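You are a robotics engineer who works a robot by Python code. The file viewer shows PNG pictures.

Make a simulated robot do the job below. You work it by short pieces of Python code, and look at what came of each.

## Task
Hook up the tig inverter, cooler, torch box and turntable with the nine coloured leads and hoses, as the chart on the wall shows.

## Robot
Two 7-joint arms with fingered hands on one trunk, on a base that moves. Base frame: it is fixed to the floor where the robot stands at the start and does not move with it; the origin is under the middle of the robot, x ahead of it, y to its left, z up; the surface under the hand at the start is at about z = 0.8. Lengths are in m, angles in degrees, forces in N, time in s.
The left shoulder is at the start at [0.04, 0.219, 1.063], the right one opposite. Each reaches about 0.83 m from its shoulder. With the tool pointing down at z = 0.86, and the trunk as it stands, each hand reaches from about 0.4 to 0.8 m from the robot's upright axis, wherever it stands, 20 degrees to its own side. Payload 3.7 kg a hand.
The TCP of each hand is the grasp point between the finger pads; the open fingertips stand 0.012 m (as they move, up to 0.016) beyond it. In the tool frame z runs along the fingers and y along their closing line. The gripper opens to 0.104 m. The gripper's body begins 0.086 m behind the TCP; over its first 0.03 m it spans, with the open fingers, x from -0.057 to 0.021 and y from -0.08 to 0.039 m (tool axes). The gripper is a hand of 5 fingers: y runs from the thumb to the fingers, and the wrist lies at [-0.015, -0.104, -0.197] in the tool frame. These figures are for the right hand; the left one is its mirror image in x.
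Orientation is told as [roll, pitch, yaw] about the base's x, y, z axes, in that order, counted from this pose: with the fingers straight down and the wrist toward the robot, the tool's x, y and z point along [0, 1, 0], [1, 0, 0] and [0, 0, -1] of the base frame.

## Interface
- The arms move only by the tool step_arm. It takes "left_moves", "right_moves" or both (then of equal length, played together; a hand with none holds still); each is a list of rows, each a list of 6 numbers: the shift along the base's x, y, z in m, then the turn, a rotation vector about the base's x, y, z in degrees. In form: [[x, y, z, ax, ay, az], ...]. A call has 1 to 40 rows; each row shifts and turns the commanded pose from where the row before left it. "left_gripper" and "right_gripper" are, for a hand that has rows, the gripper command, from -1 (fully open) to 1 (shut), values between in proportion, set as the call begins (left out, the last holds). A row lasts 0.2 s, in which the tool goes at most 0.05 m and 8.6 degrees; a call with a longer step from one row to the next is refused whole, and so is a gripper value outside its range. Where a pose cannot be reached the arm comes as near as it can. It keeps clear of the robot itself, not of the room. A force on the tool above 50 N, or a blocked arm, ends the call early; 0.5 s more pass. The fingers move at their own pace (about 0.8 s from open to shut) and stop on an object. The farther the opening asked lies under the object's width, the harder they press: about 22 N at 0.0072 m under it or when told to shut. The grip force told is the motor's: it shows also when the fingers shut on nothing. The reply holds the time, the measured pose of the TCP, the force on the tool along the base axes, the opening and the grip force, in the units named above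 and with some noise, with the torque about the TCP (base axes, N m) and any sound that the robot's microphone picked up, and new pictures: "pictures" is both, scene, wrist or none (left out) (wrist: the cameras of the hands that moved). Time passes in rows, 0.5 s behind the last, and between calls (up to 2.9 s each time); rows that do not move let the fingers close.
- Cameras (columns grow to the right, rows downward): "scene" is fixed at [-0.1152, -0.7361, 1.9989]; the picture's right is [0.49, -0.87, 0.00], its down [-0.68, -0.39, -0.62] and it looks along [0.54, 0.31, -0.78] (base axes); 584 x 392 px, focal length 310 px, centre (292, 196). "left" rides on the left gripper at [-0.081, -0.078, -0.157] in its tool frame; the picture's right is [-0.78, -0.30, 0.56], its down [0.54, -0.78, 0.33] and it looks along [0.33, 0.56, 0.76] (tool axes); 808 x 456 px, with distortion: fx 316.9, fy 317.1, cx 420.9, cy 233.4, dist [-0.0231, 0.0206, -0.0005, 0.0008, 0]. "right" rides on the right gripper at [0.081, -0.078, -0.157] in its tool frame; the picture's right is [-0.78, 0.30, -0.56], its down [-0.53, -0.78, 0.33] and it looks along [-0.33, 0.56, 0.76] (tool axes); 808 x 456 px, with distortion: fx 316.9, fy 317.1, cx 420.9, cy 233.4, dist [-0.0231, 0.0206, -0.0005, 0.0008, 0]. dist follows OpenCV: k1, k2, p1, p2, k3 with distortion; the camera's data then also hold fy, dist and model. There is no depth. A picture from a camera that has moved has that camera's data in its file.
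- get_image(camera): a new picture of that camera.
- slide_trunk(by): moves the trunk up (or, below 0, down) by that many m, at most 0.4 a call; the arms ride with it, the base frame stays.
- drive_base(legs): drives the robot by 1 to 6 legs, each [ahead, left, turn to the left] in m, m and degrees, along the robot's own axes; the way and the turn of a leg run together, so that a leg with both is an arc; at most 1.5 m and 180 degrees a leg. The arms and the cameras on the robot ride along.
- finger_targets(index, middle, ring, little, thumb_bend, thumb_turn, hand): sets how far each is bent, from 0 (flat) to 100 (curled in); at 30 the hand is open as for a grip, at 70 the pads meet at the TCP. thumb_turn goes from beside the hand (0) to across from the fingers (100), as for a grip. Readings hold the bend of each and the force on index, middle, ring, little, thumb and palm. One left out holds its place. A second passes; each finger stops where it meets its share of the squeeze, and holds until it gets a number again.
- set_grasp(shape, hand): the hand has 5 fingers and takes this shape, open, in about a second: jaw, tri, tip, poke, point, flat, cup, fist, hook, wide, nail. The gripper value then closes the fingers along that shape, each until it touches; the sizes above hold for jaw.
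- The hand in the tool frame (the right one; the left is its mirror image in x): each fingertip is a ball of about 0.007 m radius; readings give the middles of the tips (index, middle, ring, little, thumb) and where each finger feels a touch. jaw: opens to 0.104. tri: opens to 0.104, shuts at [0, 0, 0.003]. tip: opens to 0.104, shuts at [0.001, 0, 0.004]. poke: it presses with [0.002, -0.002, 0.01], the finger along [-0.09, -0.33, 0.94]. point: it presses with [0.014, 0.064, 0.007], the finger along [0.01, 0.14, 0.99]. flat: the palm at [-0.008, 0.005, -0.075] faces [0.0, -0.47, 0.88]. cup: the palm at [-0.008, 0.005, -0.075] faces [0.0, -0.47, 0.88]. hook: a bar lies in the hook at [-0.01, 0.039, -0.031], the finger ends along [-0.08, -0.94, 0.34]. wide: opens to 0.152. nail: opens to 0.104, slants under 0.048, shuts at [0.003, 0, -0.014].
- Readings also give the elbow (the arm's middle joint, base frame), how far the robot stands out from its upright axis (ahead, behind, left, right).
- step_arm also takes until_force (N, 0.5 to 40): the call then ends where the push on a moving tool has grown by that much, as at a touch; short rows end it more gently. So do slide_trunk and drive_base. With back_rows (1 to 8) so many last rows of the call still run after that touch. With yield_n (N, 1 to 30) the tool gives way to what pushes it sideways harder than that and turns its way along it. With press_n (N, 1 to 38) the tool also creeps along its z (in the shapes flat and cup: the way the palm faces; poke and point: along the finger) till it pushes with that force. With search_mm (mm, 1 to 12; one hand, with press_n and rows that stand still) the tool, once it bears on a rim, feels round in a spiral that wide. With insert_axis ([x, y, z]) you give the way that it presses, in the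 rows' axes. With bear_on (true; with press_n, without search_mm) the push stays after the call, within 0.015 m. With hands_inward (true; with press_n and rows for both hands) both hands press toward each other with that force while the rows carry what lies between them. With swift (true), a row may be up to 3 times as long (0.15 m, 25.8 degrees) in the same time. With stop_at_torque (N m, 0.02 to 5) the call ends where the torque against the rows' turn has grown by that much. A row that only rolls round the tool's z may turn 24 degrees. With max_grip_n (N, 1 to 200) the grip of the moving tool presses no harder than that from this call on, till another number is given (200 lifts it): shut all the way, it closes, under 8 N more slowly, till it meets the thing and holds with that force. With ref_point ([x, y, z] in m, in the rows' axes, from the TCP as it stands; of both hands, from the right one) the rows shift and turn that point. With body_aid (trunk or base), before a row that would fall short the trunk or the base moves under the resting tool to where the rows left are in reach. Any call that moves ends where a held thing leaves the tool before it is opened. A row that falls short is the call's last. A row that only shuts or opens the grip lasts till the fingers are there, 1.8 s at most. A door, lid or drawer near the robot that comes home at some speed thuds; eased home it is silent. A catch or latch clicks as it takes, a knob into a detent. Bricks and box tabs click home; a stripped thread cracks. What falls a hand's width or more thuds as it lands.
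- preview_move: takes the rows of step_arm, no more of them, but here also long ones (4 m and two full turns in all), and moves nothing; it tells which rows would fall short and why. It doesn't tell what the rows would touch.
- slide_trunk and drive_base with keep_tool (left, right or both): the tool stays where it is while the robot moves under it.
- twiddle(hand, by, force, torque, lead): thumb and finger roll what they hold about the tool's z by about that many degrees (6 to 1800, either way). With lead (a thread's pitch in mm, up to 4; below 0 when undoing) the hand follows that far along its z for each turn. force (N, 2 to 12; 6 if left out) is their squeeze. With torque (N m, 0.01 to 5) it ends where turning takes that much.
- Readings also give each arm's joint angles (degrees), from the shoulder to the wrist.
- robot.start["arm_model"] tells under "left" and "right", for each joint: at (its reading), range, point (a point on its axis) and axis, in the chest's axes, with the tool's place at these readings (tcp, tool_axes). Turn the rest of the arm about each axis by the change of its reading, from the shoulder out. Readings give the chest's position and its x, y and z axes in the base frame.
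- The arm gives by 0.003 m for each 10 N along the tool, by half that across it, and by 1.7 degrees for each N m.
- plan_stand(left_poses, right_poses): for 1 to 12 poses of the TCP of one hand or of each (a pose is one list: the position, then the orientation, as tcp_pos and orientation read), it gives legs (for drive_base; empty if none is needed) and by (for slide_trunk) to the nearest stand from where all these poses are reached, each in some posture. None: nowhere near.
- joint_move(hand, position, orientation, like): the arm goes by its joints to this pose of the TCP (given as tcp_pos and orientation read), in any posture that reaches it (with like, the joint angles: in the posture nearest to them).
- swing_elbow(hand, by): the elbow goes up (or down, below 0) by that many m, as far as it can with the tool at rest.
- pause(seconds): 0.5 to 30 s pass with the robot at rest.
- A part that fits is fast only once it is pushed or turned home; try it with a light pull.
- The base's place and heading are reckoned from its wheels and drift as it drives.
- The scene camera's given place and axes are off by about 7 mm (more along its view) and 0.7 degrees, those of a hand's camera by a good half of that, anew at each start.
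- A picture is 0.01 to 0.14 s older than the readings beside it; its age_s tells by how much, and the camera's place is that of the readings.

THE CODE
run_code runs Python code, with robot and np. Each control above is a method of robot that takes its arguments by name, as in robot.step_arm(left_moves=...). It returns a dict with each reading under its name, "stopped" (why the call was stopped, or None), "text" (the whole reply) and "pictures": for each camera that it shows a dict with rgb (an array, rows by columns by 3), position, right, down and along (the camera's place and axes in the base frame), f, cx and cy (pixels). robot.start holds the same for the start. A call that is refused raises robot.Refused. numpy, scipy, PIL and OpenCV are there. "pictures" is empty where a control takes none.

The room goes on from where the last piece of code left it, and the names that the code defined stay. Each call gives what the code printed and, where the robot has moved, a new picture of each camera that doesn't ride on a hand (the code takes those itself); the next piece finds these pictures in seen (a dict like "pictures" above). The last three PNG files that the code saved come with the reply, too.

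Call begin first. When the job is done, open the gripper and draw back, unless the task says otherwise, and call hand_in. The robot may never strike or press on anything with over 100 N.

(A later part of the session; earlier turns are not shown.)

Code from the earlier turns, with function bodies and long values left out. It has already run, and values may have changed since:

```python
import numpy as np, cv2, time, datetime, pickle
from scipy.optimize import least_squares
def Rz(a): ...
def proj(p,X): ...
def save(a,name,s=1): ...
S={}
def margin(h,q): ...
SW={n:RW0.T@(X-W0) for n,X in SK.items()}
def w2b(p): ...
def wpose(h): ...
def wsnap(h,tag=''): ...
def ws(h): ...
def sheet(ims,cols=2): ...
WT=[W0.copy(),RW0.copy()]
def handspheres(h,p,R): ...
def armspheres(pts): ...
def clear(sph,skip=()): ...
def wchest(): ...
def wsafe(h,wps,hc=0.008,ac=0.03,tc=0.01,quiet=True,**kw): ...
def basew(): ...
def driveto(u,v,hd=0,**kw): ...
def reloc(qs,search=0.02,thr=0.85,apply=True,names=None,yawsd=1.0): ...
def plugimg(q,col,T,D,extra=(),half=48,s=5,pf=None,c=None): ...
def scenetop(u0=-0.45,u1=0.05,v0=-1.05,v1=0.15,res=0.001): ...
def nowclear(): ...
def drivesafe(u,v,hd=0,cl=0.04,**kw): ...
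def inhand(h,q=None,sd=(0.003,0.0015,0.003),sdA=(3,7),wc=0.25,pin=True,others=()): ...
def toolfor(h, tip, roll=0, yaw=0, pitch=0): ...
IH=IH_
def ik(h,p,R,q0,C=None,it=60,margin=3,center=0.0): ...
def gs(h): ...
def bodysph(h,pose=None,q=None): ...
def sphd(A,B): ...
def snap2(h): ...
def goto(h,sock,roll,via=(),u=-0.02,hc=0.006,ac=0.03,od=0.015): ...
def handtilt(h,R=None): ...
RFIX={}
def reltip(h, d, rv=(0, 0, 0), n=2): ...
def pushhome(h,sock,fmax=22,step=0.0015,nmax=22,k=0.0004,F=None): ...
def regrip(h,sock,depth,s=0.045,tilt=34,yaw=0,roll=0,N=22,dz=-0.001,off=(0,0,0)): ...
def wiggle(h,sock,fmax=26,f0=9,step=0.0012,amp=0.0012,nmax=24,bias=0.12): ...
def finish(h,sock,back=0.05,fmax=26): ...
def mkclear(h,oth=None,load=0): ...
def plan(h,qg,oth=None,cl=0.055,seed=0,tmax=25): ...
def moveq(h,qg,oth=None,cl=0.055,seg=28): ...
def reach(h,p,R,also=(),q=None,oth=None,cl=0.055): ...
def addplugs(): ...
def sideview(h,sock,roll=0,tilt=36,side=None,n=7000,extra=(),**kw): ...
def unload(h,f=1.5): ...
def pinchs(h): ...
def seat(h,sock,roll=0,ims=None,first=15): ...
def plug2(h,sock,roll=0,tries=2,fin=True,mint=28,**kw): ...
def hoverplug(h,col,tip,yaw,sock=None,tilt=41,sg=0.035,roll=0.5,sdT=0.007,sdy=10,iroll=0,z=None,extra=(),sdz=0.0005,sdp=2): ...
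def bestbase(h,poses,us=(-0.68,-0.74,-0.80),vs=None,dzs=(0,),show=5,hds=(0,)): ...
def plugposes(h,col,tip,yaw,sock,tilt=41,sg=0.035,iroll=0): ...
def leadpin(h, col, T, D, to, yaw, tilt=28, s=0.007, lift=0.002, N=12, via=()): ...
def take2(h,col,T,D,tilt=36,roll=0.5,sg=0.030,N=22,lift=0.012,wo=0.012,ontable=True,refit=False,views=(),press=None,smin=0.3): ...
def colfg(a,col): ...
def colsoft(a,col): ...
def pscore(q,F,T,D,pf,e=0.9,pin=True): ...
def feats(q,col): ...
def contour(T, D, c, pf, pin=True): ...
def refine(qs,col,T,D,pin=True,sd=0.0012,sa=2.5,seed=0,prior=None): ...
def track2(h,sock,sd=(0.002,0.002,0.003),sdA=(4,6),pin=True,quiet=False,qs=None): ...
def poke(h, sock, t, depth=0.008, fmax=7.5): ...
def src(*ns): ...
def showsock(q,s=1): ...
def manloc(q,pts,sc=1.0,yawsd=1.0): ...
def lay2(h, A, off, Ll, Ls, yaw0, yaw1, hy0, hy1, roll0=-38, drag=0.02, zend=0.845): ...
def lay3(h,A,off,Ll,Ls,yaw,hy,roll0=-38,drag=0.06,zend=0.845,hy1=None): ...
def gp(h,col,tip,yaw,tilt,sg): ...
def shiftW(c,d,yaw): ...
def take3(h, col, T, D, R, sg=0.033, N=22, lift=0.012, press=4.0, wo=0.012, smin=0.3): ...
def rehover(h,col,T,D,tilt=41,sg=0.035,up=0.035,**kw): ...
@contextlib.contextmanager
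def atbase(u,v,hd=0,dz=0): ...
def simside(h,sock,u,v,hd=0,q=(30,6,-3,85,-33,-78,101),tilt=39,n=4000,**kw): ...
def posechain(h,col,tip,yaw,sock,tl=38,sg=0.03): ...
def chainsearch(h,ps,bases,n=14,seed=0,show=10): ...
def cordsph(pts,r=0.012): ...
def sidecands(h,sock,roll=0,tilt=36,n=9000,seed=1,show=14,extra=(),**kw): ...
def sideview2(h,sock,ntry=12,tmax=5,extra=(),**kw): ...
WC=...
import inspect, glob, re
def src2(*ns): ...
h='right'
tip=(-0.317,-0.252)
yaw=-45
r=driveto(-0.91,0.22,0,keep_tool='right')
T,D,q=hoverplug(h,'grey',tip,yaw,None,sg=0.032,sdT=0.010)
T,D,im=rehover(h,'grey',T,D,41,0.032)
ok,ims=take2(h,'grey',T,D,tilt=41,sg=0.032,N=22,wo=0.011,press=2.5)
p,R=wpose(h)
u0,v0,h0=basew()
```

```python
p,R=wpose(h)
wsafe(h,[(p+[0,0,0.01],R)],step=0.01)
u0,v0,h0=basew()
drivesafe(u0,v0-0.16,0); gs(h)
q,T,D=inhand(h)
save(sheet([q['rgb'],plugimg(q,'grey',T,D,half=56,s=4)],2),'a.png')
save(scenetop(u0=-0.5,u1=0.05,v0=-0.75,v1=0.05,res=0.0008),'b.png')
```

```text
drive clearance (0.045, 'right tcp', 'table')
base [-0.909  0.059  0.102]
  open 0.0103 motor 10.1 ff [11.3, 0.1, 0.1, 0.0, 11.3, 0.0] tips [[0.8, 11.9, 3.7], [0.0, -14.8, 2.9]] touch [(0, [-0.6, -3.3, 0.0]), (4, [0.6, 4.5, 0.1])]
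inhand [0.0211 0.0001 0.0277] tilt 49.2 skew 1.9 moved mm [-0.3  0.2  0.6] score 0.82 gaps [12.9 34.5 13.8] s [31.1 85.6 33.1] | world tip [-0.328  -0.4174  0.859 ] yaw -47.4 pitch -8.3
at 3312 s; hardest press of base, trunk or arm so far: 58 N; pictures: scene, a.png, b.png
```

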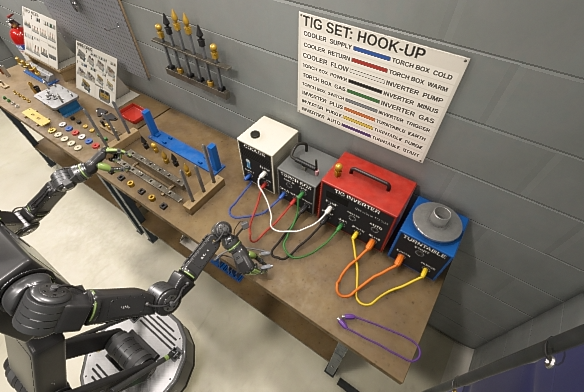

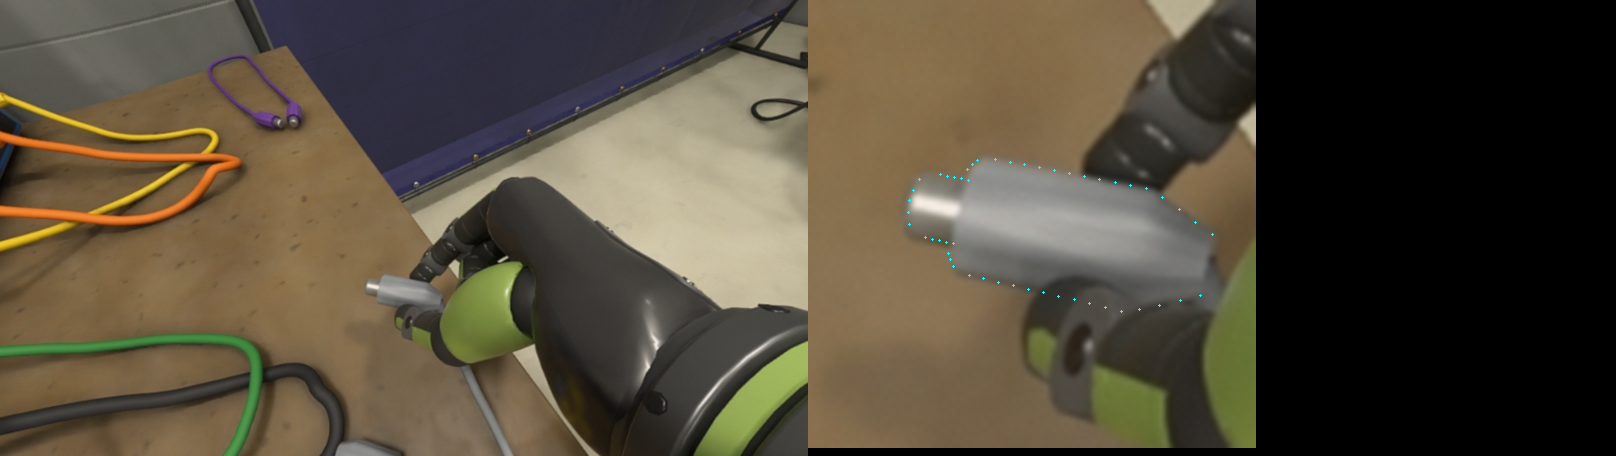

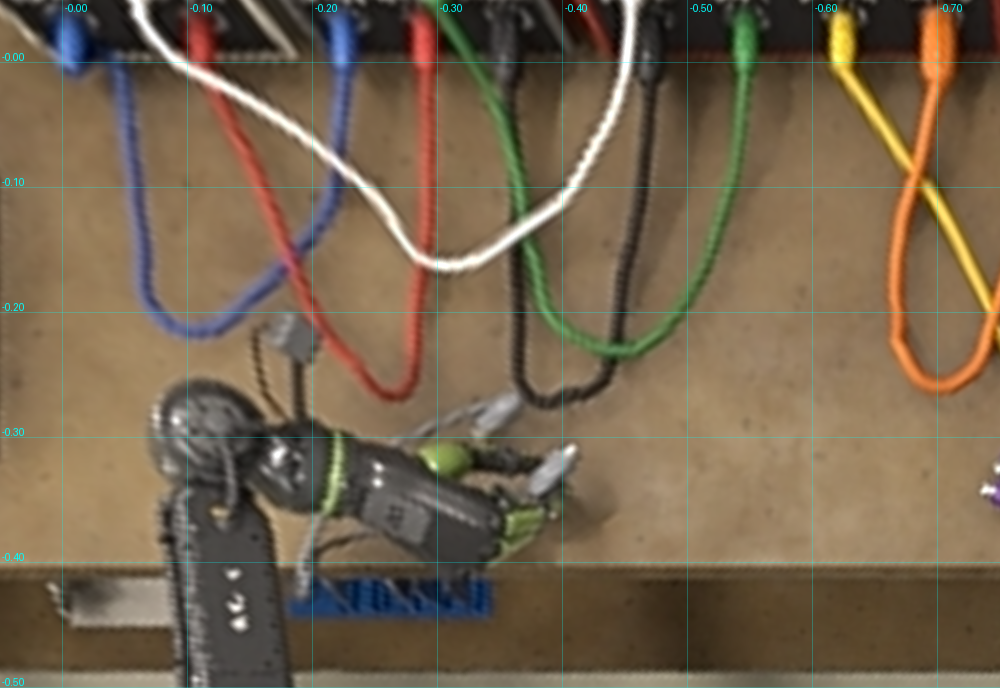

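```python
u0,v0,h0=basew()
drivesafe(u0,v0-0.16,0); gs(h)
I=IH[h]; p,R=wpose(h); T=p+R@I['T']; print(T)
wsafe(h,[toolfor(h,[-0.29,-0.59,0.875],yaw=-20,pitch=-5)],step=0.012,ang=4,quiet=False)
q,T,D=inhand(h)
save(sheet([q['rgb'],plugimg(q,'grey',T,D,half=56,s=4)],2),'a.png')
save(scenetop(u0=-0.5,u1=0.05,v0=-0.75,v1=0.05,res=0.0008),'b.png')
print(basew(),nowclear())
bestbase(h,[wpose(h),toolfor(h,[-0.15,-0.5865,0.92],yaw=-10,pitch=5),toolfor(h,SW['TRIGGER']+[-0.02,0,0]),toolfor(h,SW['TRIGGER']+[0.012,0,0])],us=(-0.68,-0.72,-0.76,-0.80),vs=[-0.1,-0.18,-0.25,-0.32,-0.4],show=8)
```

```text
drive clearance (0.045, 'right tcp', 'table')
base [-0.91  -0.102  0.002]
  open 0.0103 motor 9.9 ff [11.4, 0.0, 0.0, 0.0, 11.3, 0.0] tips [[0.8, 11.9, 3.7], [0.0, -14.8, 2.9]] touch [(0, [-0.7, -4.3, 0.5]), (4, [0.0, 5.1, 0.5])]
[-0.3292 -0.5812  0.8588]
check right hand (0.069, 'curl', 'table') arm (0.152, 'fore', 'table') tip (0.058, 'tcp', 'table') ikerr 0.000 margin 17 q2max 27 [27, 28, -16, 77, -21, -81, 132]
inhand [0.021  0.0001 0.028 ] tilt 49.2 skew 1.8 moved mm [-0.2  0.   0.3] score 0.89 gaps [12.8 34.7 13.9] s [31.2 85.8 33.2] | world tip [-0.2899 -0.5897  0.8731] yaw -20.2 pitch -5.1
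(np.float64(-0.9096482384332467), np.float64(-0.10205977957181023), np.float64(0.0020815739083050984)) {'left': ((0.276, 'fore', 'parts'), (0.157, 'curl', 'rod3')), 'right': ((0.16, 'fore', 'table'), (0.075, 'knuck', 'table'))}
   47.2 base -0.76 -0.10 dz 0.00 hd 0 margin 26 arm 0.135 trunk 0.001 [0, 5, 19, 111, -35, -74, 105]
   46.6 base -0.72 -0.10 dz 0.00 hd 0 margin 27 arm 0.133 trunk -0.005 [-7, 4, 21, 117, -32, -74, 104]
   39.5 base -0.68 -0.10 dz 0.00 hd 0 margin 21 arm 0.129 trunk -0.009 [-14, 3, 23, 123, -30, -72, 104]
   38.8 base -0.76 -0.18 dz 0.00 hd 0 margin 22 arm 0.134 trunk -0.024 [-1, -1, 7, 114, -45, -80, 111]
   37.3 base -0.72 -0.18 dz 0.00 hd 0 margin 22 arm 0.133 trunk -0.028 [-9, -1, 8, 121, -44, -80, 111]
   32.7 base -0.68 -0.40 dz 0.00 hd 0 margin 5 arm 0.135 trunk 0.050 [86, 5, -136, 117, 69, -106, -114]
   32.1 base -0.68 -0.32 dz 0.00 hd 0 margin 4 arm 0.135 trunk 0.060 [86, 22, -139, 124, 55, -108, -119]
   31.3 base -0.68 -0.18 dz 0.00 hd 0 margin 16 arm 0.118 trunk -0.028 [-16, -1, 9, 128, -43, -78, 112]
at 3317 s; hardest press of base, trunk or arm so far: 58 N; pictures: scene, a.png, b.png
```

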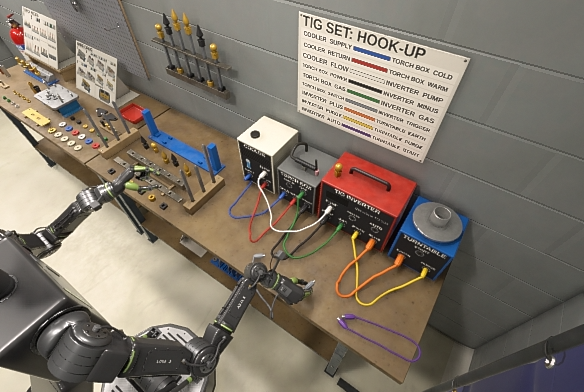

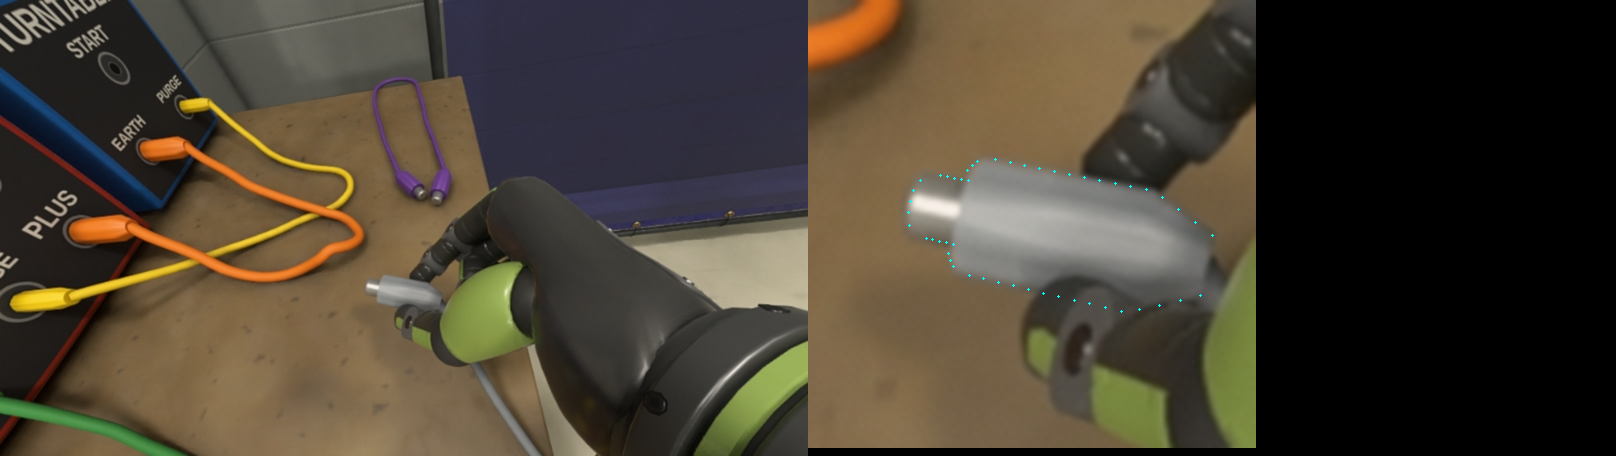

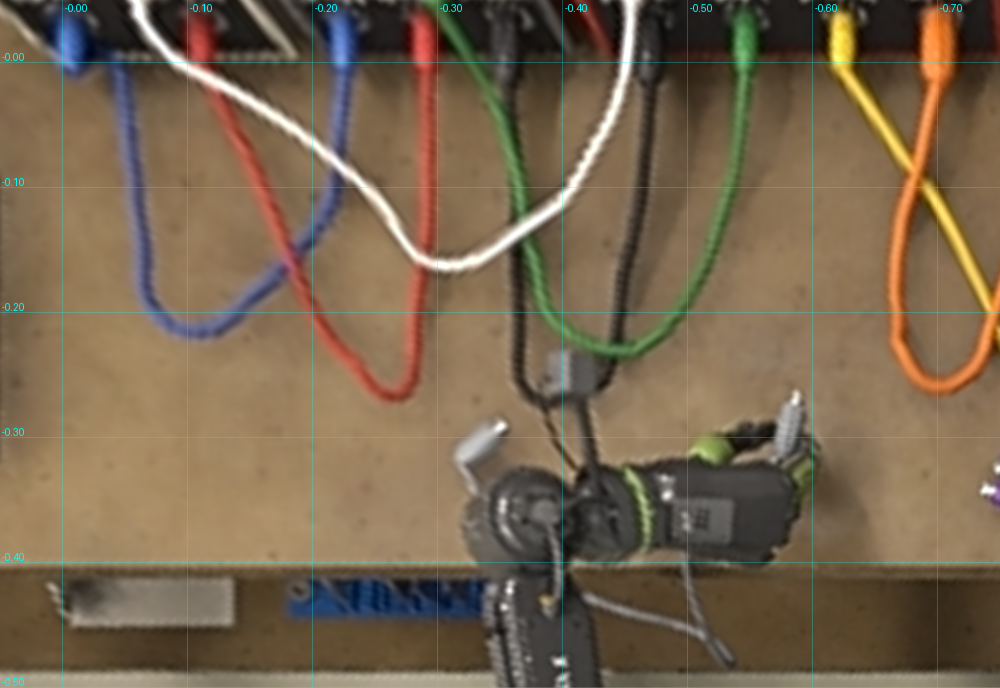

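```python
print(len(WC),WC[0],WC[-1])
for s_ in ([-0.15,-0.5865,0.92],SW['TRIGGER']+[-0.02,0,0],SW['TRIGGER']+[0.01,0,0]):
    w=toolfor(h,s_); print(sphd(handspheres(h,*w),WC),clear(handspheres(h,*w)))
r=driveto(-0.85,-0.12,0,keep_tool='right'); print(r.get('stopped'))
wsafe(h,[toolfor(h,[-0.22,-0.595,0.895],yaw=-15,pitch=0),toolfor(h,[-0.15,-0.595,0.92],yaw=-10,pitch=3)],step=0.012,ang=4,quiet=False)
with atbase(-0.74,-0.24): print(nowclear())
r=driveto(-0.76,-0.24,0,keep_tool='right'); print(r.get('stopped')); ws(h); print(nowclear())
q,T,D=inhand(h)
save(sheet([q['rgb'],plugimg(q,'grey',T,D,half=56,s=4)],2),'a.png')
save(scenetop(u0=-0.5,u1=0.05,v0=-0.75,v1=0.05,res=0.0008),'b.png')
```

```text
37 ('cord', array([-0.04  , -0.4865,  0.935 ]), 0.008) ('cord', array([-0.185 , -0.4133,  0.83  ]), 0.005)
0.13420865723426556 (0.112, 'knuck', 'table')
0.06674786446244799 (0.061, 'thumb', 'p_PUMP')
0.05391934139124869 (0.044, 'thumb', 'inv')
base [-0.846 -0.123  0.402]
None
check right hand (0.078, 'knuck', 'table') arm (0.157, 'fore', 'table') tip (0.073, 'tcp', 'table') ikerr 0.000 margin 30 q2max 29 [36, 27, -19, 66, -21, -65, 131]
{'left': ((0.134, 'fore', 'rod3'), (0.113, 'curl', 'rod3')), 'right': ((0.164, 'fore', 'table'), (0.105, 'knuck', 'table'))}
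base [-0.769 -0.24  -0.398]
None
right w [-0.184  -0.5923  0.9212] F [-0.2 -0.2 -0.1] T [-0.02, 0.04, -0.01] open 0.0103 ff [11.2, 0.0, 0.0, 0.1, 11.3, 0.0] q [22, 22, -22, 95, -29, -86, 133] elb [-0.599 -0.573  0.959]
{'left': ((0.152, 'fore', 'rod3'), (0.12, 'neck', 'rod3')), 'right': ((0.153, 'fore', 'table'), (0.107, 'knuck', 'table'))}
inhand [ 0.0206 -0.0002  0.0285] tilt 52.1 skew 1.8 moved mm [-0.3 -0.3  0.5] score 0.96 gaps [13.1 31.  13.6] s [31.4 87.6 33.3] | world tip [-0.15   -0.5966  0.9203] yaw -10.1 pitch 0.2
at 3326 s; hardest press of base, trunk or arm so far: 58 N; pictures: scene, a.png, b.png
```

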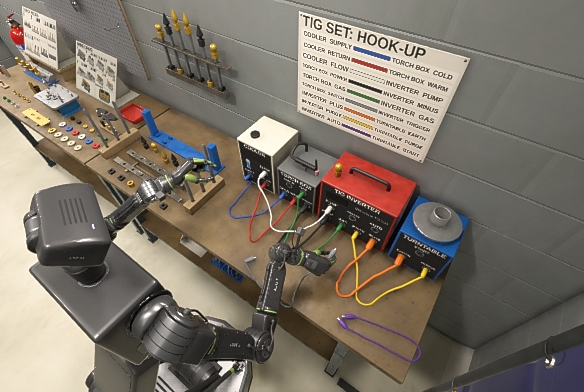

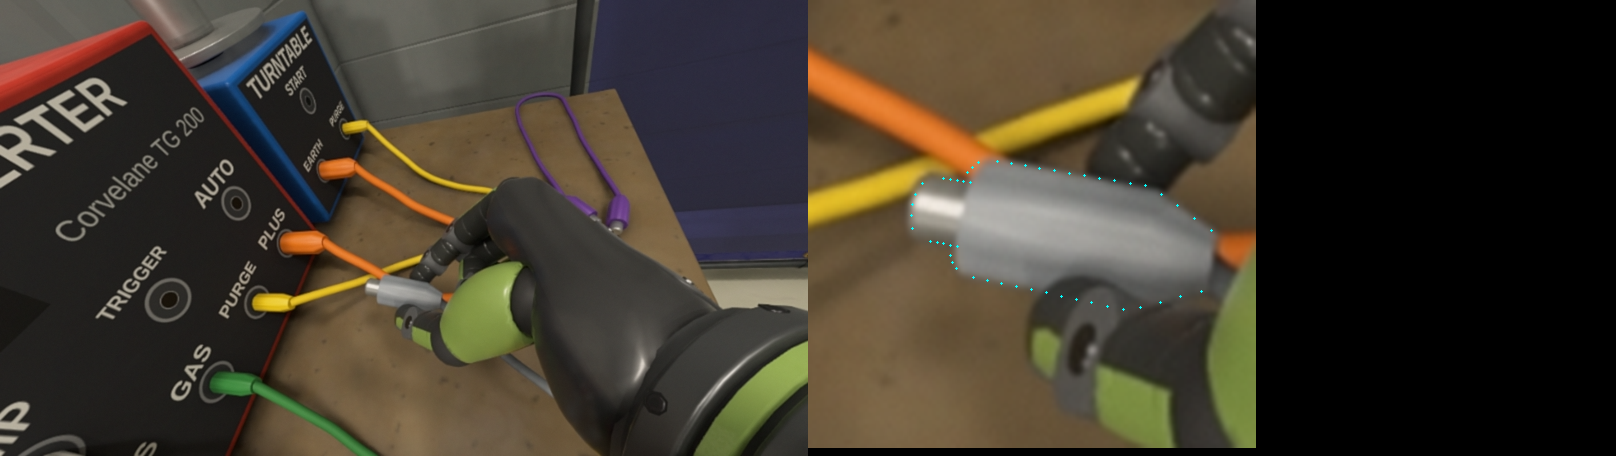

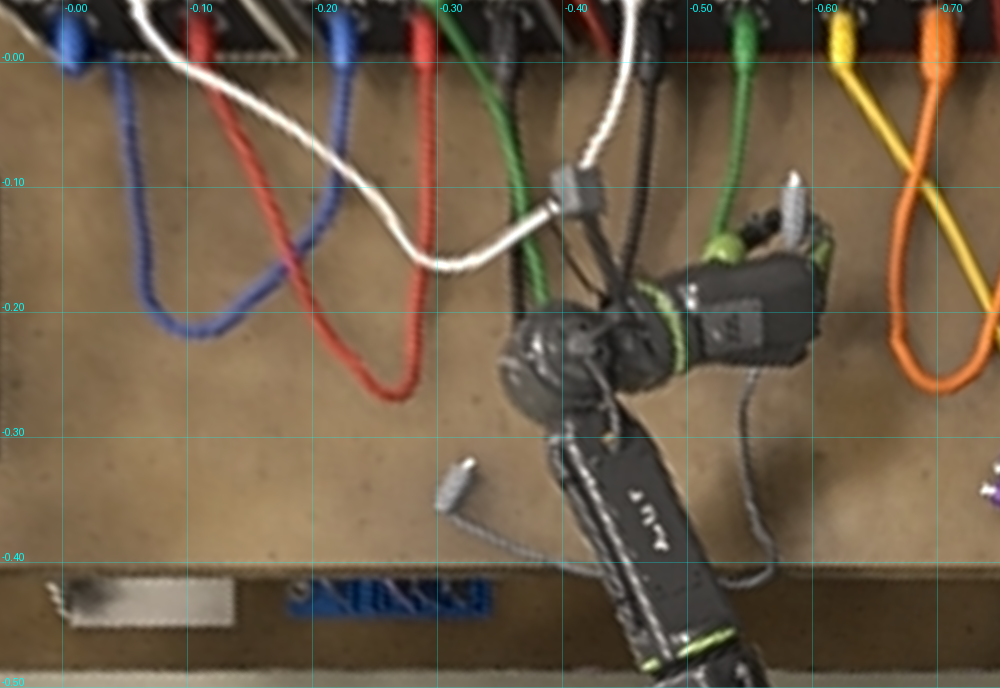

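```python
wsafe(h,[toolfor(h,[-0.07,-0.5885,0.94],yaw=-3,pitch=3)],step=0.012,ang=4,quiet=False)
q=wsnap(h); reloc([q],names=['TRIGGER','AUTO','START'],search=0.02); RFIX.clear()
sideview2(h,'TRIGGER',tilt=45,az=(14,42),el=(0,32),dist=(0.2,0.42),extra=WC)
qa,qb=snap2(h); save(sheet([qa['rgb'],qb['rgb']],2),'a.png')
```

```text
check right hand (0.098, 'thumb', 'p_PUMP') arm (0.153, 'fore', 'table') tip (0.085, 'tcp', 'p_IPURGE') ikerr 0.000 margin 31 q2max 21 [32, 21, -24, 80, -25, -73, 132]
reloc: too few rings 1
   side 0: d 0.34 el 18 az 27 [717.  93.] cl 0.071 0.174 tcp [-0.22 -0.44  0.92]
   way [[42, 14, -31, 88, 44, -46, 75], [49, -5, -48, 52, 69, -56, 96]]
left w [-0.2201 -0.438   0.9165] F [-0.3 -0.6  0.6] T [-0.01, -0.01, 0.0] open 0.0332 ff [0.0, 0.0, 0.1, 0.0, 0.0, 0.0] q [50, -3, -52, 53, 73, -54, 98] elb [-0.473 -0.056  1.042]
at 3338 s; hardest press of base, trunk or arm so far: 58 N; pictures: scene, a.png
```

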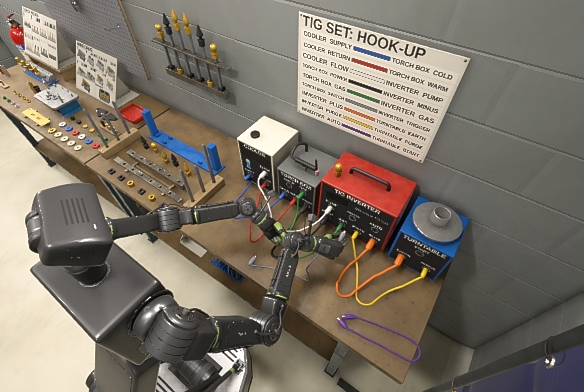

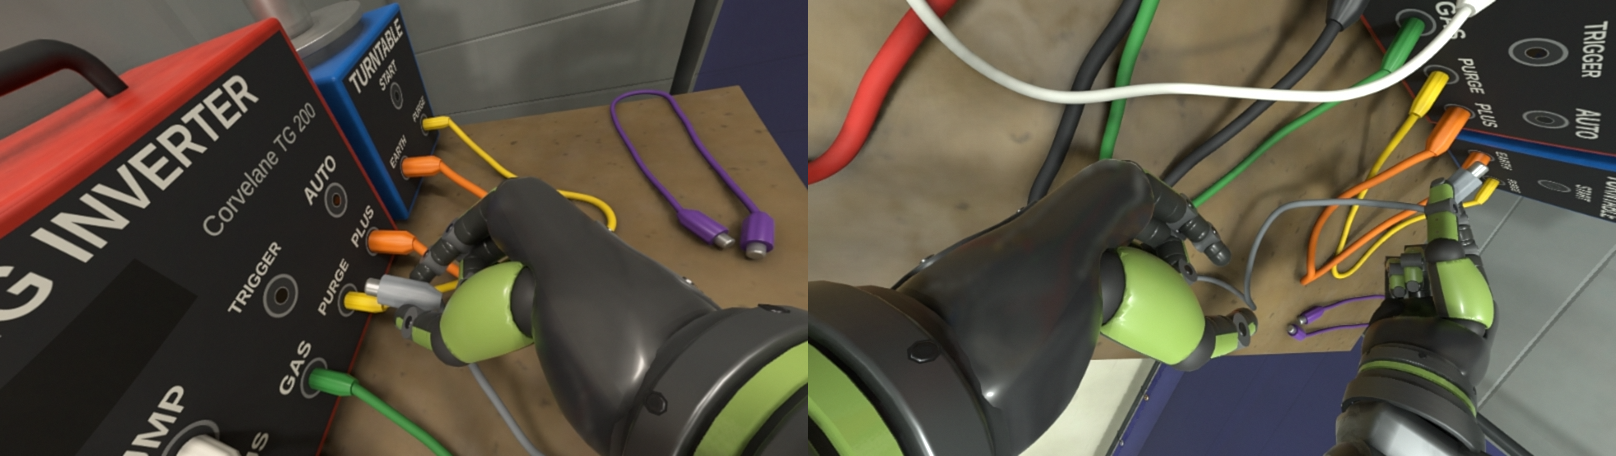

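```python
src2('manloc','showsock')
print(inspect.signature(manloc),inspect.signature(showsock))
for q in (qa,qb): print([(n,proj(q,SW[n]).round(0).tolist()) for n in('TRIGGER','AUTO','START')])
x=reloc([qa,qb],names=['TRIGGER','AUTO','START'],search=0.025,thr=0.8); RFIX.clear()
qa,qb=snap2(h)
for q in (qa,qb): print([(n,proj(q,SW[n]).round(0).tolist()) for n in('TRIGGER','AUTO','START')])
```

```text
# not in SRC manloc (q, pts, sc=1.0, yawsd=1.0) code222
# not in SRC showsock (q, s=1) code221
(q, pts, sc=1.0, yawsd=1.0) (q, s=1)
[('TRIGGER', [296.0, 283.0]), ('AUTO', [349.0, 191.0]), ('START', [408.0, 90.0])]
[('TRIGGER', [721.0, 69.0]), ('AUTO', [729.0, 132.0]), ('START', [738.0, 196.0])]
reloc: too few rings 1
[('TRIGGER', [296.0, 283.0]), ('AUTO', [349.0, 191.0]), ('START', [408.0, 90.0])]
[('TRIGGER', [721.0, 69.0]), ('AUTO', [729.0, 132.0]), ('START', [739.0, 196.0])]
at 3338 s; hardest press of base, trunk or arm so far: 58 N; pictures: scene
```

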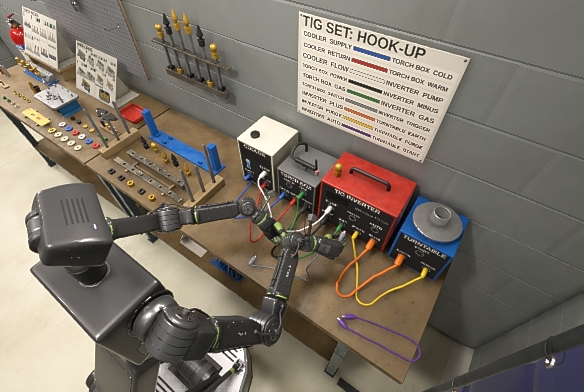

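```python
ob=[(qa,'TRIGGER',(281,296)),(qa,'AUTO',(336,200)),(qa,'START',(396,96)),(qb,'TRIGGER',(728,52)),(qb,'AUTO',(737,120)),(qb,'START',(745,186))]
def manloc2(ob,yawsd=1.0):
    c=np.mean([SW[n] for q,n,uv in ob],0)*[1,1,0]
    def Tf(x,X): return Rz(x[2])@(X-c)+c+[x[0],x[1],x[3]]
    def f(x): return np.r_[np.ravel([(proj(q,Tf(x,SW[n]))-np.array(uv))/1.0 for q,n,uv in ob]),x[0]/0.03,x[1]/0.03,x[2]/yawsd,x[3]/0.002]
    s=least_squares(f,np.zeros(4),x_scale=[1e-3,1e-3,0.1,1e-3]); x=s.x
    print('manloc rms %.2f px du %.1f dv %.1f yaw %.2f dz %.1f'%(np.sqrt(np.mean(f(x)[:-4]**2)),x[0]*1e3,x[1]*1e3,x[2],x[3]*1e3))
    o=w2b(Tf(x,np.zeros(3))); WT[1]=WT[1]@Rz(x[2]); WT[0]=o
manloc2(ob)
qa,qb=snap2(h); x=reloc([qa,qb],names=['TRIGGER','AUTO','START'],search=0.008,thr=0.8); RFIX.clear()
t=track2(h,'TRIGGER',sd=(0.003,0.003,0.004),sdA=(6,12)); save(t['im'],'a.png',1.3); print(basew(),nowclear())
```

```text
manloc rms 0.74 px du 7.0 dv 12.8 yaw 1.25 dz 2.1
reloc n=5 rms 0.45 px  du 0.5 dv -0.5 mm yaw 0.33 dz 0.2 ['AUTO', 'START', 'TRIGGER']
  off mm [-77.2  -7.2  12.5] yaw 3.4 pitch 21.8 fit 0.93 0.49 moved 10.9 pinch 1.8 rings 1.00 1.00 (0.5 0.1 mm) tilt 33/55
(np.float64(-0.7632872203806498), np.float64(-0.23116110112819926), np.float64(-1.9773438016565281)) {'left': ((0.152, 'upper', 'rod3'), (0.071, 'knuck', 'table')), 'right': ((0.156, 'fore', 'table'), (0.104, 'thumb', 'p_PUMP'))}
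at 3339 s; hardest press of base, trunk or arm so far: 58 N; pictures: scene, a.png
```

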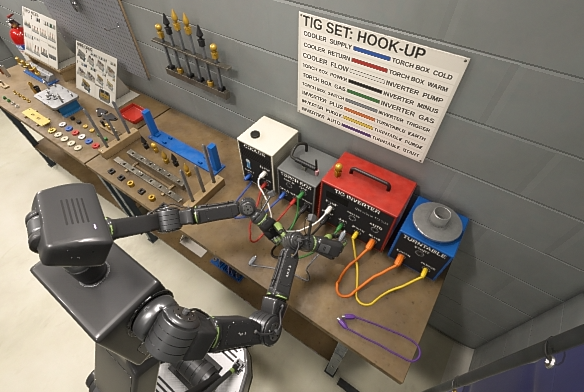

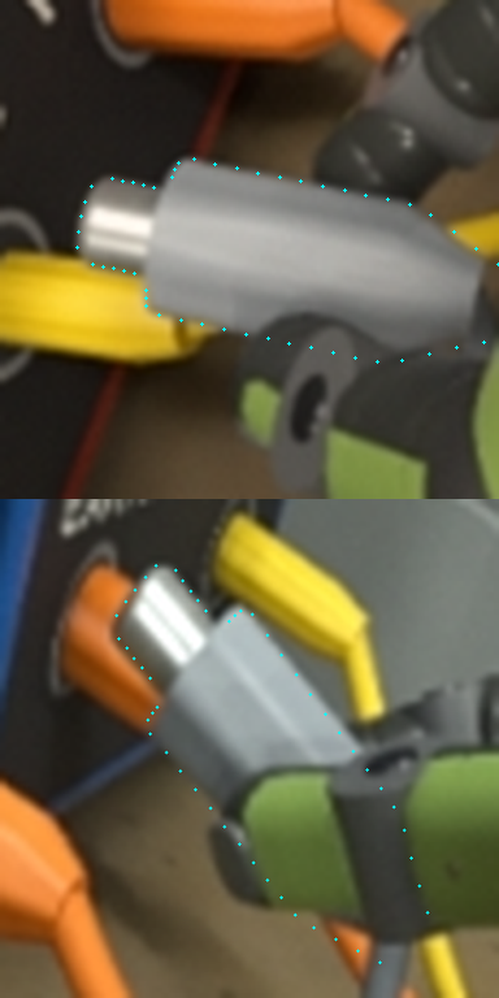

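```python
w=[toolfor(h,SW['TRIGGER']+[-0.04,0,0.03],yaw=0,pitch=24),toolfor(h,SW['TRIGGER']+[-0.013,0,0.035],yaw=0,pitch=24)]
print([round(sphd(bodysph(h,x),bodysph('left')),3) for x in w])
wsafe(h,w,step=0.01,ang=4,quiet=False)
t=track2(h,'TRIGGER',sd=(0.003,0.003,0.004),sdA=(6,12)); save(sheet([t['im'],t['qs'][1]['rgb']],2),'a.png'); gs(h)
```

```text
[0.045, 0.049]
check right hand (0.061, 'thumb', 'p_PUMP') arm (0.155, 'fore', 'p_PUMP') tip (0.034, 'tcp', 'inv') ikerr 0.000 margin 36 q2max 19 [45, 14, -25, 62, -28, -68, 135]
  off mm [-12.9   1.2  35.4] yaw 1.5 pitch 26.2 fit 1.01 0.51 moved 2.3 pinch 2.2 rings 0.72 1.00 (1.3 0.2 mm) tilt 31/57
  open 0.0090 motor 9.6 ff [10.3, 0.0, 0.0, 0.1, 10.4, 0.0] tips [[1.6, 12.5, 5.0], [0.2, -15.2, 3.0]] touch [(0, [0.3, -4.1, -1.0]), (4, [1.3, 5.2, 0.9])]
at 3342 s; hardest press of base, trunk or arm so far: 58 N; pictures: scene, a.png
```

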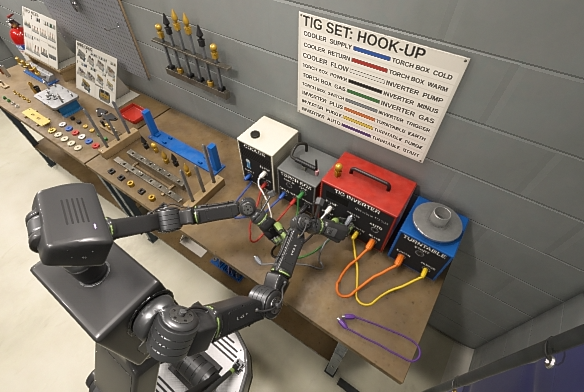

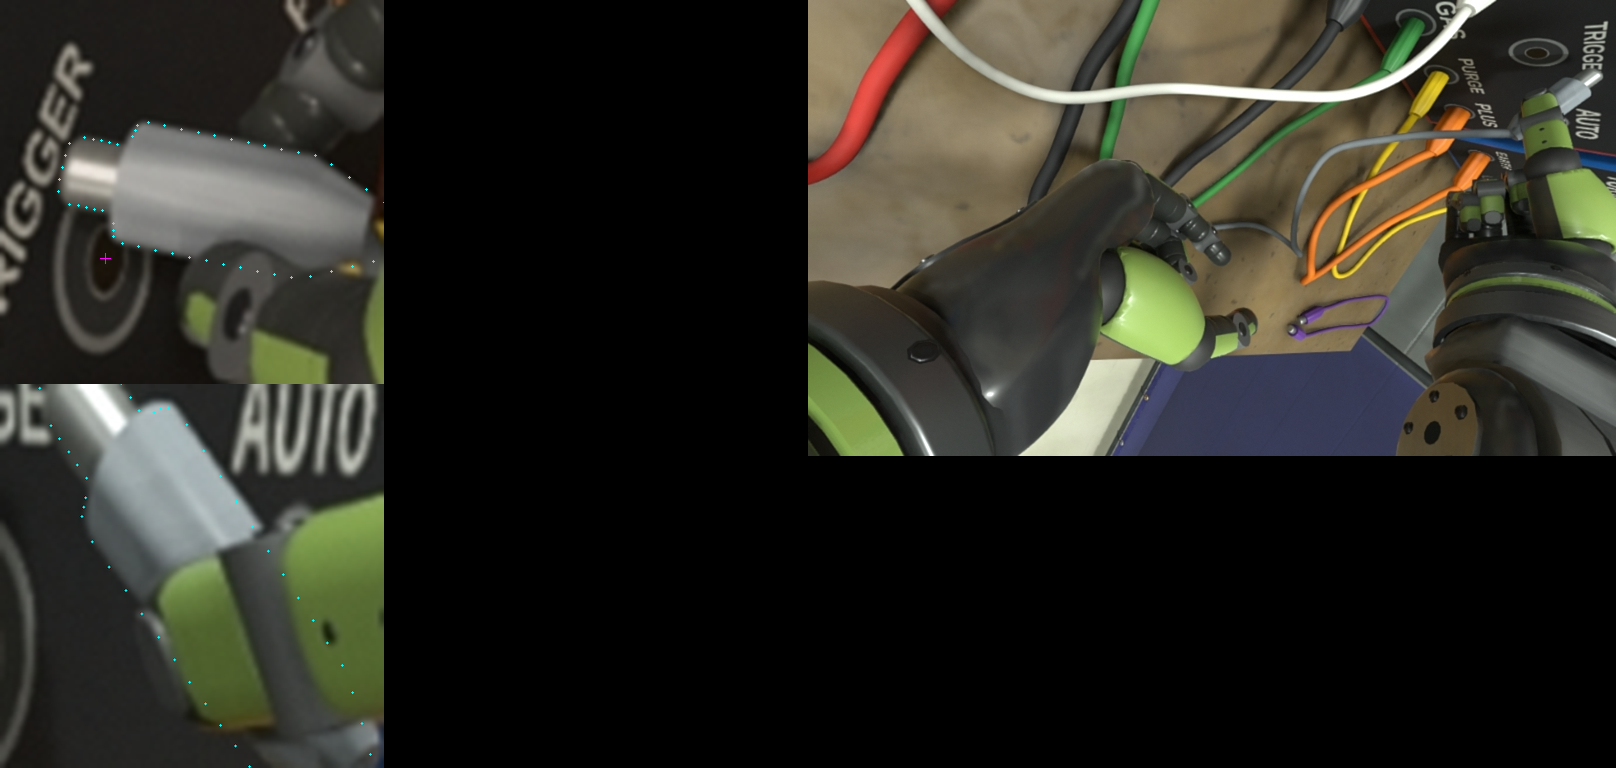

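```python
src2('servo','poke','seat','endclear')
t=goto(h,'TRIGGER',0,via=[toolfor(h,SW['TRIGGER']+[-0.016,0,0.01],pitch=18)],u=-0.018,od=0.01); save(t['im'],'a.png',1.3); gs(h)
```

```text
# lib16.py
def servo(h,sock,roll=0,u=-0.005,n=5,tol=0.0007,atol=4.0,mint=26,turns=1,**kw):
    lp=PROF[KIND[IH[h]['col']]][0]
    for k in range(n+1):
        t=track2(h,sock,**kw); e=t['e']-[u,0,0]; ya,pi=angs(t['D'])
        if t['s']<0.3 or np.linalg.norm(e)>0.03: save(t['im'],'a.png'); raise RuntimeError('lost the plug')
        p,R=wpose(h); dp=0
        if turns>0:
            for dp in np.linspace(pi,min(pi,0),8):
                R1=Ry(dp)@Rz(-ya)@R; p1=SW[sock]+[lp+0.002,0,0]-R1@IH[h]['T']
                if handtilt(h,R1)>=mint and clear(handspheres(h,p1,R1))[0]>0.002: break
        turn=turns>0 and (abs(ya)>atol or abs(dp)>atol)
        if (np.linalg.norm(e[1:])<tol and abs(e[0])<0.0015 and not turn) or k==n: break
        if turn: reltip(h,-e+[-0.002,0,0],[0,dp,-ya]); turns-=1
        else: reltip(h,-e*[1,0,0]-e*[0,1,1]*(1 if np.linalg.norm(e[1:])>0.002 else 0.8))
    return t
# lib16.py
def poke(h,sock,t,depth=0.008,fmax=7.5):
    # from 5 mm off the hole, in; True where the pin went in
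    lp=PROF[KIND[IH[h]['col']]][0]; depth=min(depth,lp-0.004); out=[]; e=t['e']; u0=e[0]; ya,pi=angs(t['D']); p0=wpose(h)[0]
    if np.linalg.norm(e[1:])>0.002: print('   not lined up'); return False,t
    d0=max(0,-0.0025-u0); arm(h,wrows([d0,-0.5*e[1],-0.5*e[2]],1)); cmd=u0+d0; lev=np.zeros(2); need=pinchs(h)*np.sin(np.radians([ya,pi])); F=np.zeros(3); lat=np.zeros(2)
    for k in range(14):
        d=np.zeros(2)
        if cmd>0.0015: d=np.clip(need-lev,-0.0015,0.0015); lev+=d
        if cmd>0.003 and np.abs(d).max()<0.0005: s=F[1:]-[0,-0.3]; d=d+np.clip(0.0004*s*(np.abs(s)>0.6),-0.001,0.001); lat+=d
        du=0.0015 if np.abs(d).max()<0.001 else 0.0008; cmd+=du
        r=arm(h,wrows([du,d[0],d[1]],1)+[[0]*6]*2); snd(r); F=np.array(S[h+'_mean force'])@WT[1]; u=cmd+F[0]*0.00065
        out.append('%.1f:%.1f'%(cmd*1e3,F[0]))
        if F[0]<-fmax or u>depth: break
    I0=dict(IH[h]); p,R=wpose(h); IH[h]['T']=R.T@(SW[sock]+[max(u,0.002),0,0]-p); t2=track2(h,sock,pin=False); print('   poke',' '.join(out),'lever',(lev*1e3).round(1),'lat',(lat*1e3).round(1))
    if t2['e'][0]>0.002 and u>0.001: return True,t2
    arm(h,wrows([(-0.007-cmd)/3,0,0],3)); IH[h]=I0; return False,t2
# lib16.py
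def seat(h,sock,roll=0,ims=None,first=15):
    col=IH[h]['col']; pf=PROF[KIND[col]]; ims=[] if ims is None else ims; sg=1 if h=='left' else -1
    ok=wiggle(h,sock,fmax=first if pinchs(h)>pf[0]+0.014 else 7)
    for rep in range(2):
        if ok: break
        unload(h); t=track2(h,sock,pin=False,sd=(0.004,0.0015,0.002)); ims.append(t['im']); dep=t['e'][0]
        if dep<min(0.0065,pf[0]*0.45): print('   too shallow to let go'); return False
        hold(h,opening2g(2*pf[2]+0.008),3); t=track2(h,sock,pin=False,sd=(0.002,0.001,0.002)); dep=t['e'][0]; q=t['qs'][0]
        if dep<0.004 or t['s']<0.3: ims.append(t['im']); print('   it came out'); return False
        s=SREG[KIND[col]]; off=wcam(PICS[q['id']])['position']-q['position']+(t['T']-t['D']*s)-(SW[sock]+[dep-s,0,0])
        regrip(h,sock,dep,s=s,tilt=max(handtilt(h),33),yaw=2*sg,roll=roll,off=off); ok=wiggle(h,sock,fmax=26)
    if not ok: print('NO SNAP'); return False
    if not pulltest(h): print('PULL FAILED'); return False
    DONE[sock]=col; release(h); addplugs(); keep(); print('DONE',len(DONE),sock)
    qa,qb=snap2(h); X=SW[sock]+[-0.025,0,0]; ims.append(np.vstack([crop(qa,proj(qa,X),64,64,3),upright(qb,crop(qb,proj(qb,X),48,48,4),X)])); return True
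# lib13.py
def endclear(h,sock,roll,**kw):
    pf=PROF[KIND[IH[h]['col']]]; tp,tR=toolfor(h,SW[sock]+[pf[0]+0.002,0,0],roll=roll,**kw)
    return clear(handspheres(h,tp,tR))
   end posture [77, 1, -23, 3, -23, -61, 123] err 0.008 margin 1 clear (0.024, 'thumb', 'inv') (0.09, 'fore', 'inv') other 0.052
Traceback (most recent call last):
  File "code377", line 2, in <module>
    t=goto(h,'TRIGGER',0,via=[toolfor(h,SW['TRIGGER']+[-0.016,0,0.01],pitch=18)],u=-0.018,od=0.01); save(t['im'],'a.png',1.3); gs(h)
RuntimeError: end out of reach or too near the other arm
at 3342 s; hardest press of base, trunk or arm so far: 58 N; pictures: none, as the robot has not moved
```

```python
we=toolfor(h,SW['TRIGGER']+[0.018,0,0])
for uv in [(-0.70,-0.26),(-0.70,-0.30),(-0.68,-0.28),(-0.72,-0.30)]:
    with atbase(*uv,hd=-2):
        C=wchest(); 
        q,e,pts=ik('right',*we,np.array(S['right_joint angles']),C,it=60,margin=1); print(uv,np.round(q),round(e,4),round(margin('right',q)),clear(armspheres(pts)))
for uv in [(-0.70,-0.28)]:
    c,Rc=wchest(); u0,v0,h0=basew(); C=(c+[uv[0]-u0,uv[1]-v0,0],Rc)
    for hh,w_ in (('right',we),('right',wpose('right')),('left',wpose('left'))):
        q,e,pts=ik(hh,*w_,np.array(S[hh+'_joint angles']),C,it=60,margin=1); print(hh,np.round(q),round(e,4),round(margin(hh,q)),clear(armspheres(pts)))
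```

```text
(-0.7, -0.26) [ 52.   9. -24.  56. -20. -89. 116.] 0.0001 26 (0.08, 'fore', 'inv')
(-0.7, -0.3) [ 53.   5. -25.  55. -23. -91. 118.] 0.0001 24 (0.08, 'fore', 'inv')
(-0.68, -0.28) [ 48.   8. -24.  64. -22. -94. 116.] 0.0 21 (0.079, 'fore', 'inv')
(-0.72, -0.3) [ 57.   3. -25.  45. -22. -86. 120.] 0.0002 26 (0.08, 'fore', 'inv')
right [ 52.   7. -25.  56. -22. -90. 117.] 0.0001 25 (0.08, 'fore', 'inv')
right [ 34.  13. -25.  82. -32. -80. 134.] 0.0003 35 (0.131, 'upper', 'table')
left [ 43.  11. -57.  81.  68. -54. 112.] 0.0 34 (0.108, 'upper', 'rod3')
at 3342 s; hardest press of base, trunk or arm so far: 58 N; pictures: none, as the robot has not moved
```

```python
wsafe(h,[toolfor(h,SW['TRIGGER']+[-0.03,0,0.015],yaw=0,pitch=24)],step=0.01,ang=4)
r=driveto(-0.71,-0.28,-2,keep_tool='both'); print(r.get('stopped')); ws('right'); ws('left'); print(nowclear())
qa,qb=snap2(h); x=reloc([qa,qb],names=['TRIGGER','AUTO','START'],search=0.012,thr=0.8); RFIX.clear()
t=track2(h,'TRIGGER',sd=(0.003,0.003,0.004),sdA=(6,12))
t=goto(h,'TRIGGER',0,via=[toolfor(h,SW['TRIGGER']+[-0.02,0,0.005],pitch=15)],u=-0.018,od=0.01); save(t['im'],'a.png',1.3); gs(h)
```

```text
base [-0.705 -0.283 -1.577]
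None
right w [-0.064  -0.5887  0.9399] F [-0.8  0.7 -0.7] T [-0.04, 0.02, 0.03] open 0.0075 ff [10.6, 0.0, 0.1, 0.0, 10.6, 0.1] q [33, 13, -25, 82, -31, -82, 134] elb [-0.489 -0.568  0.978]
left w [-0.223  -0.4436  0.9167] F [-0.7 -0.7  1. ] T [0.05, -0.01, 0.0] open 0.0332 ff [0.0, 0.1, 0.1, 0.1, 0.0, 0.0] q [44, 11, -57, 79, 70, -54, 110] elb [-0.434 -0.028  1.008]
{'left': ((0.114, 'upper', 'rod3'), (0.07, 'knuck', 'table')), 'right': ((0.134, 'upper', 'table'), (0.064, 'thumb', 'p_PUMP'))}
reloc n=3 rms 1.08 px  du 0.5 dv -0.8 mm yaw -0.93 dz 0.6 ['AUTO', 'TRIGGER']
  off mm [-32.1  -2.   16.3] yaw 0.1 pitch 27.5 fit 0.94 0.48 moved 1.4 pinch 1.0 rings 1.00 1.00 (1.3 0.2 mm) tilt 27/55
   end posture [58, 5, -24, 46, -21, -89, 115] err 0.000 margin 18 clear (0.021, 'thumb', 'inv') (0.074, 'fore', 'inv') other 0.064
  off mm [-20.7  -1.2  -1.9] yaw -2.5 pitch -3.5 fit 0.53 0.27 moved 3.6 pinch 1.4 rings 1.00 1.00 (0.9 0.4 mm) tilt 31/27
   end clearance (0.024, 'thumb', 'inv')
  open 0.0071 motor 9.8 ff [10.7, 0.1, 0.0, 0.0, 10.8, 0.0] tips [[1.6, 12.5, 5.0], [0.1, -14.4, 4.7]] touch [(0, [-0.6, -3.9, -1.1]), (4, [0.8, 3.8, -0.2])]
at 3349 s; hardest press of base, trunk or arm so far: 58 N; pictures: scene, a.png
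```

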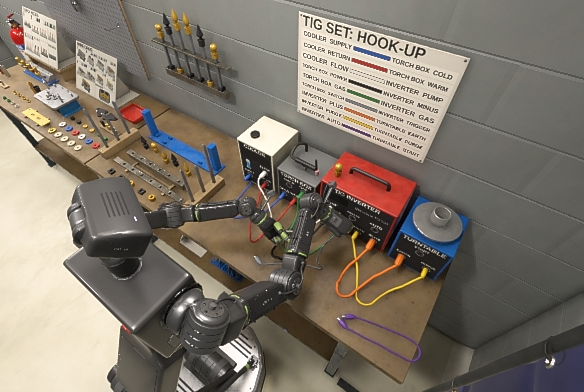

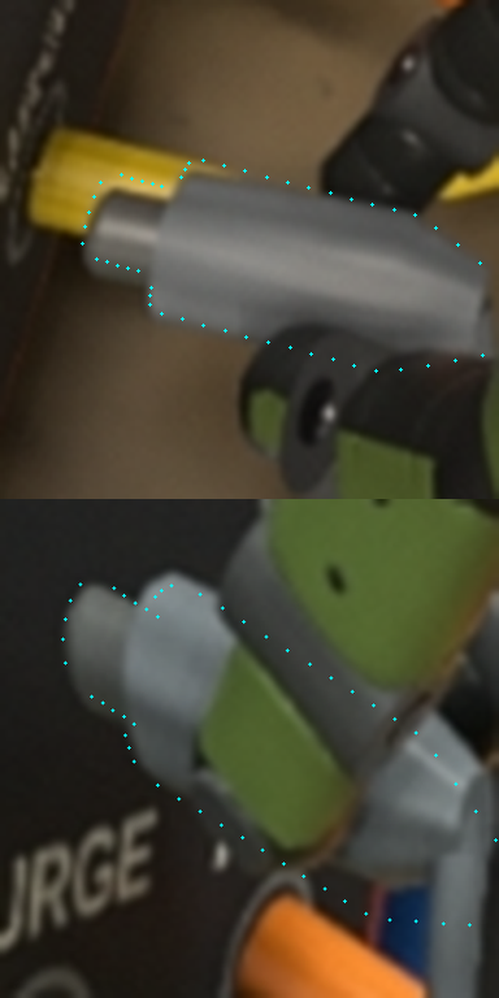

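```python
t=track2(h,'TRIGGER',sd=(0.004,0.004,0.005),sdA=(8,16)); qa,qb=t['qs']
save(sheet([qa['rgb'],qb['rgb']],1),'b.png',1.4); save(t['im'],'a.png',1.3); print(nowclear()); ws(h)
```

```text
off mm [-20.9  -1.3  -1.9] yaw -2.9 pitch -3.5 fit 0.52 0.26 moved 0.2 pinch 1.5 rings 1.00 1.00 (1.0 0.4 mm) tilt 31/27
{'left': ((0.127, 'upper', 'rod3'), (0.071, 'knuck', 'table')), 'right': ((0.11, 'fore', 'inv'), (0.051, 'thumb', 'inv'))}
right w [-0.0526 -0.5873  0.939 ] F [-0.5  0.3  0. ] T [-0.03, 0.01, 0.01] open 0.0071 ff [10.9, 0.0, 0.0, 0.0, 10.8, 0.1] q [50, 9, -26, 63, -18, -98, 114] elb [-0.42  -0.557  1.042]
at 3349 s; hardest press of base, trunk or arm so far: 58 N; pictures: scene, b.png, a.png
```

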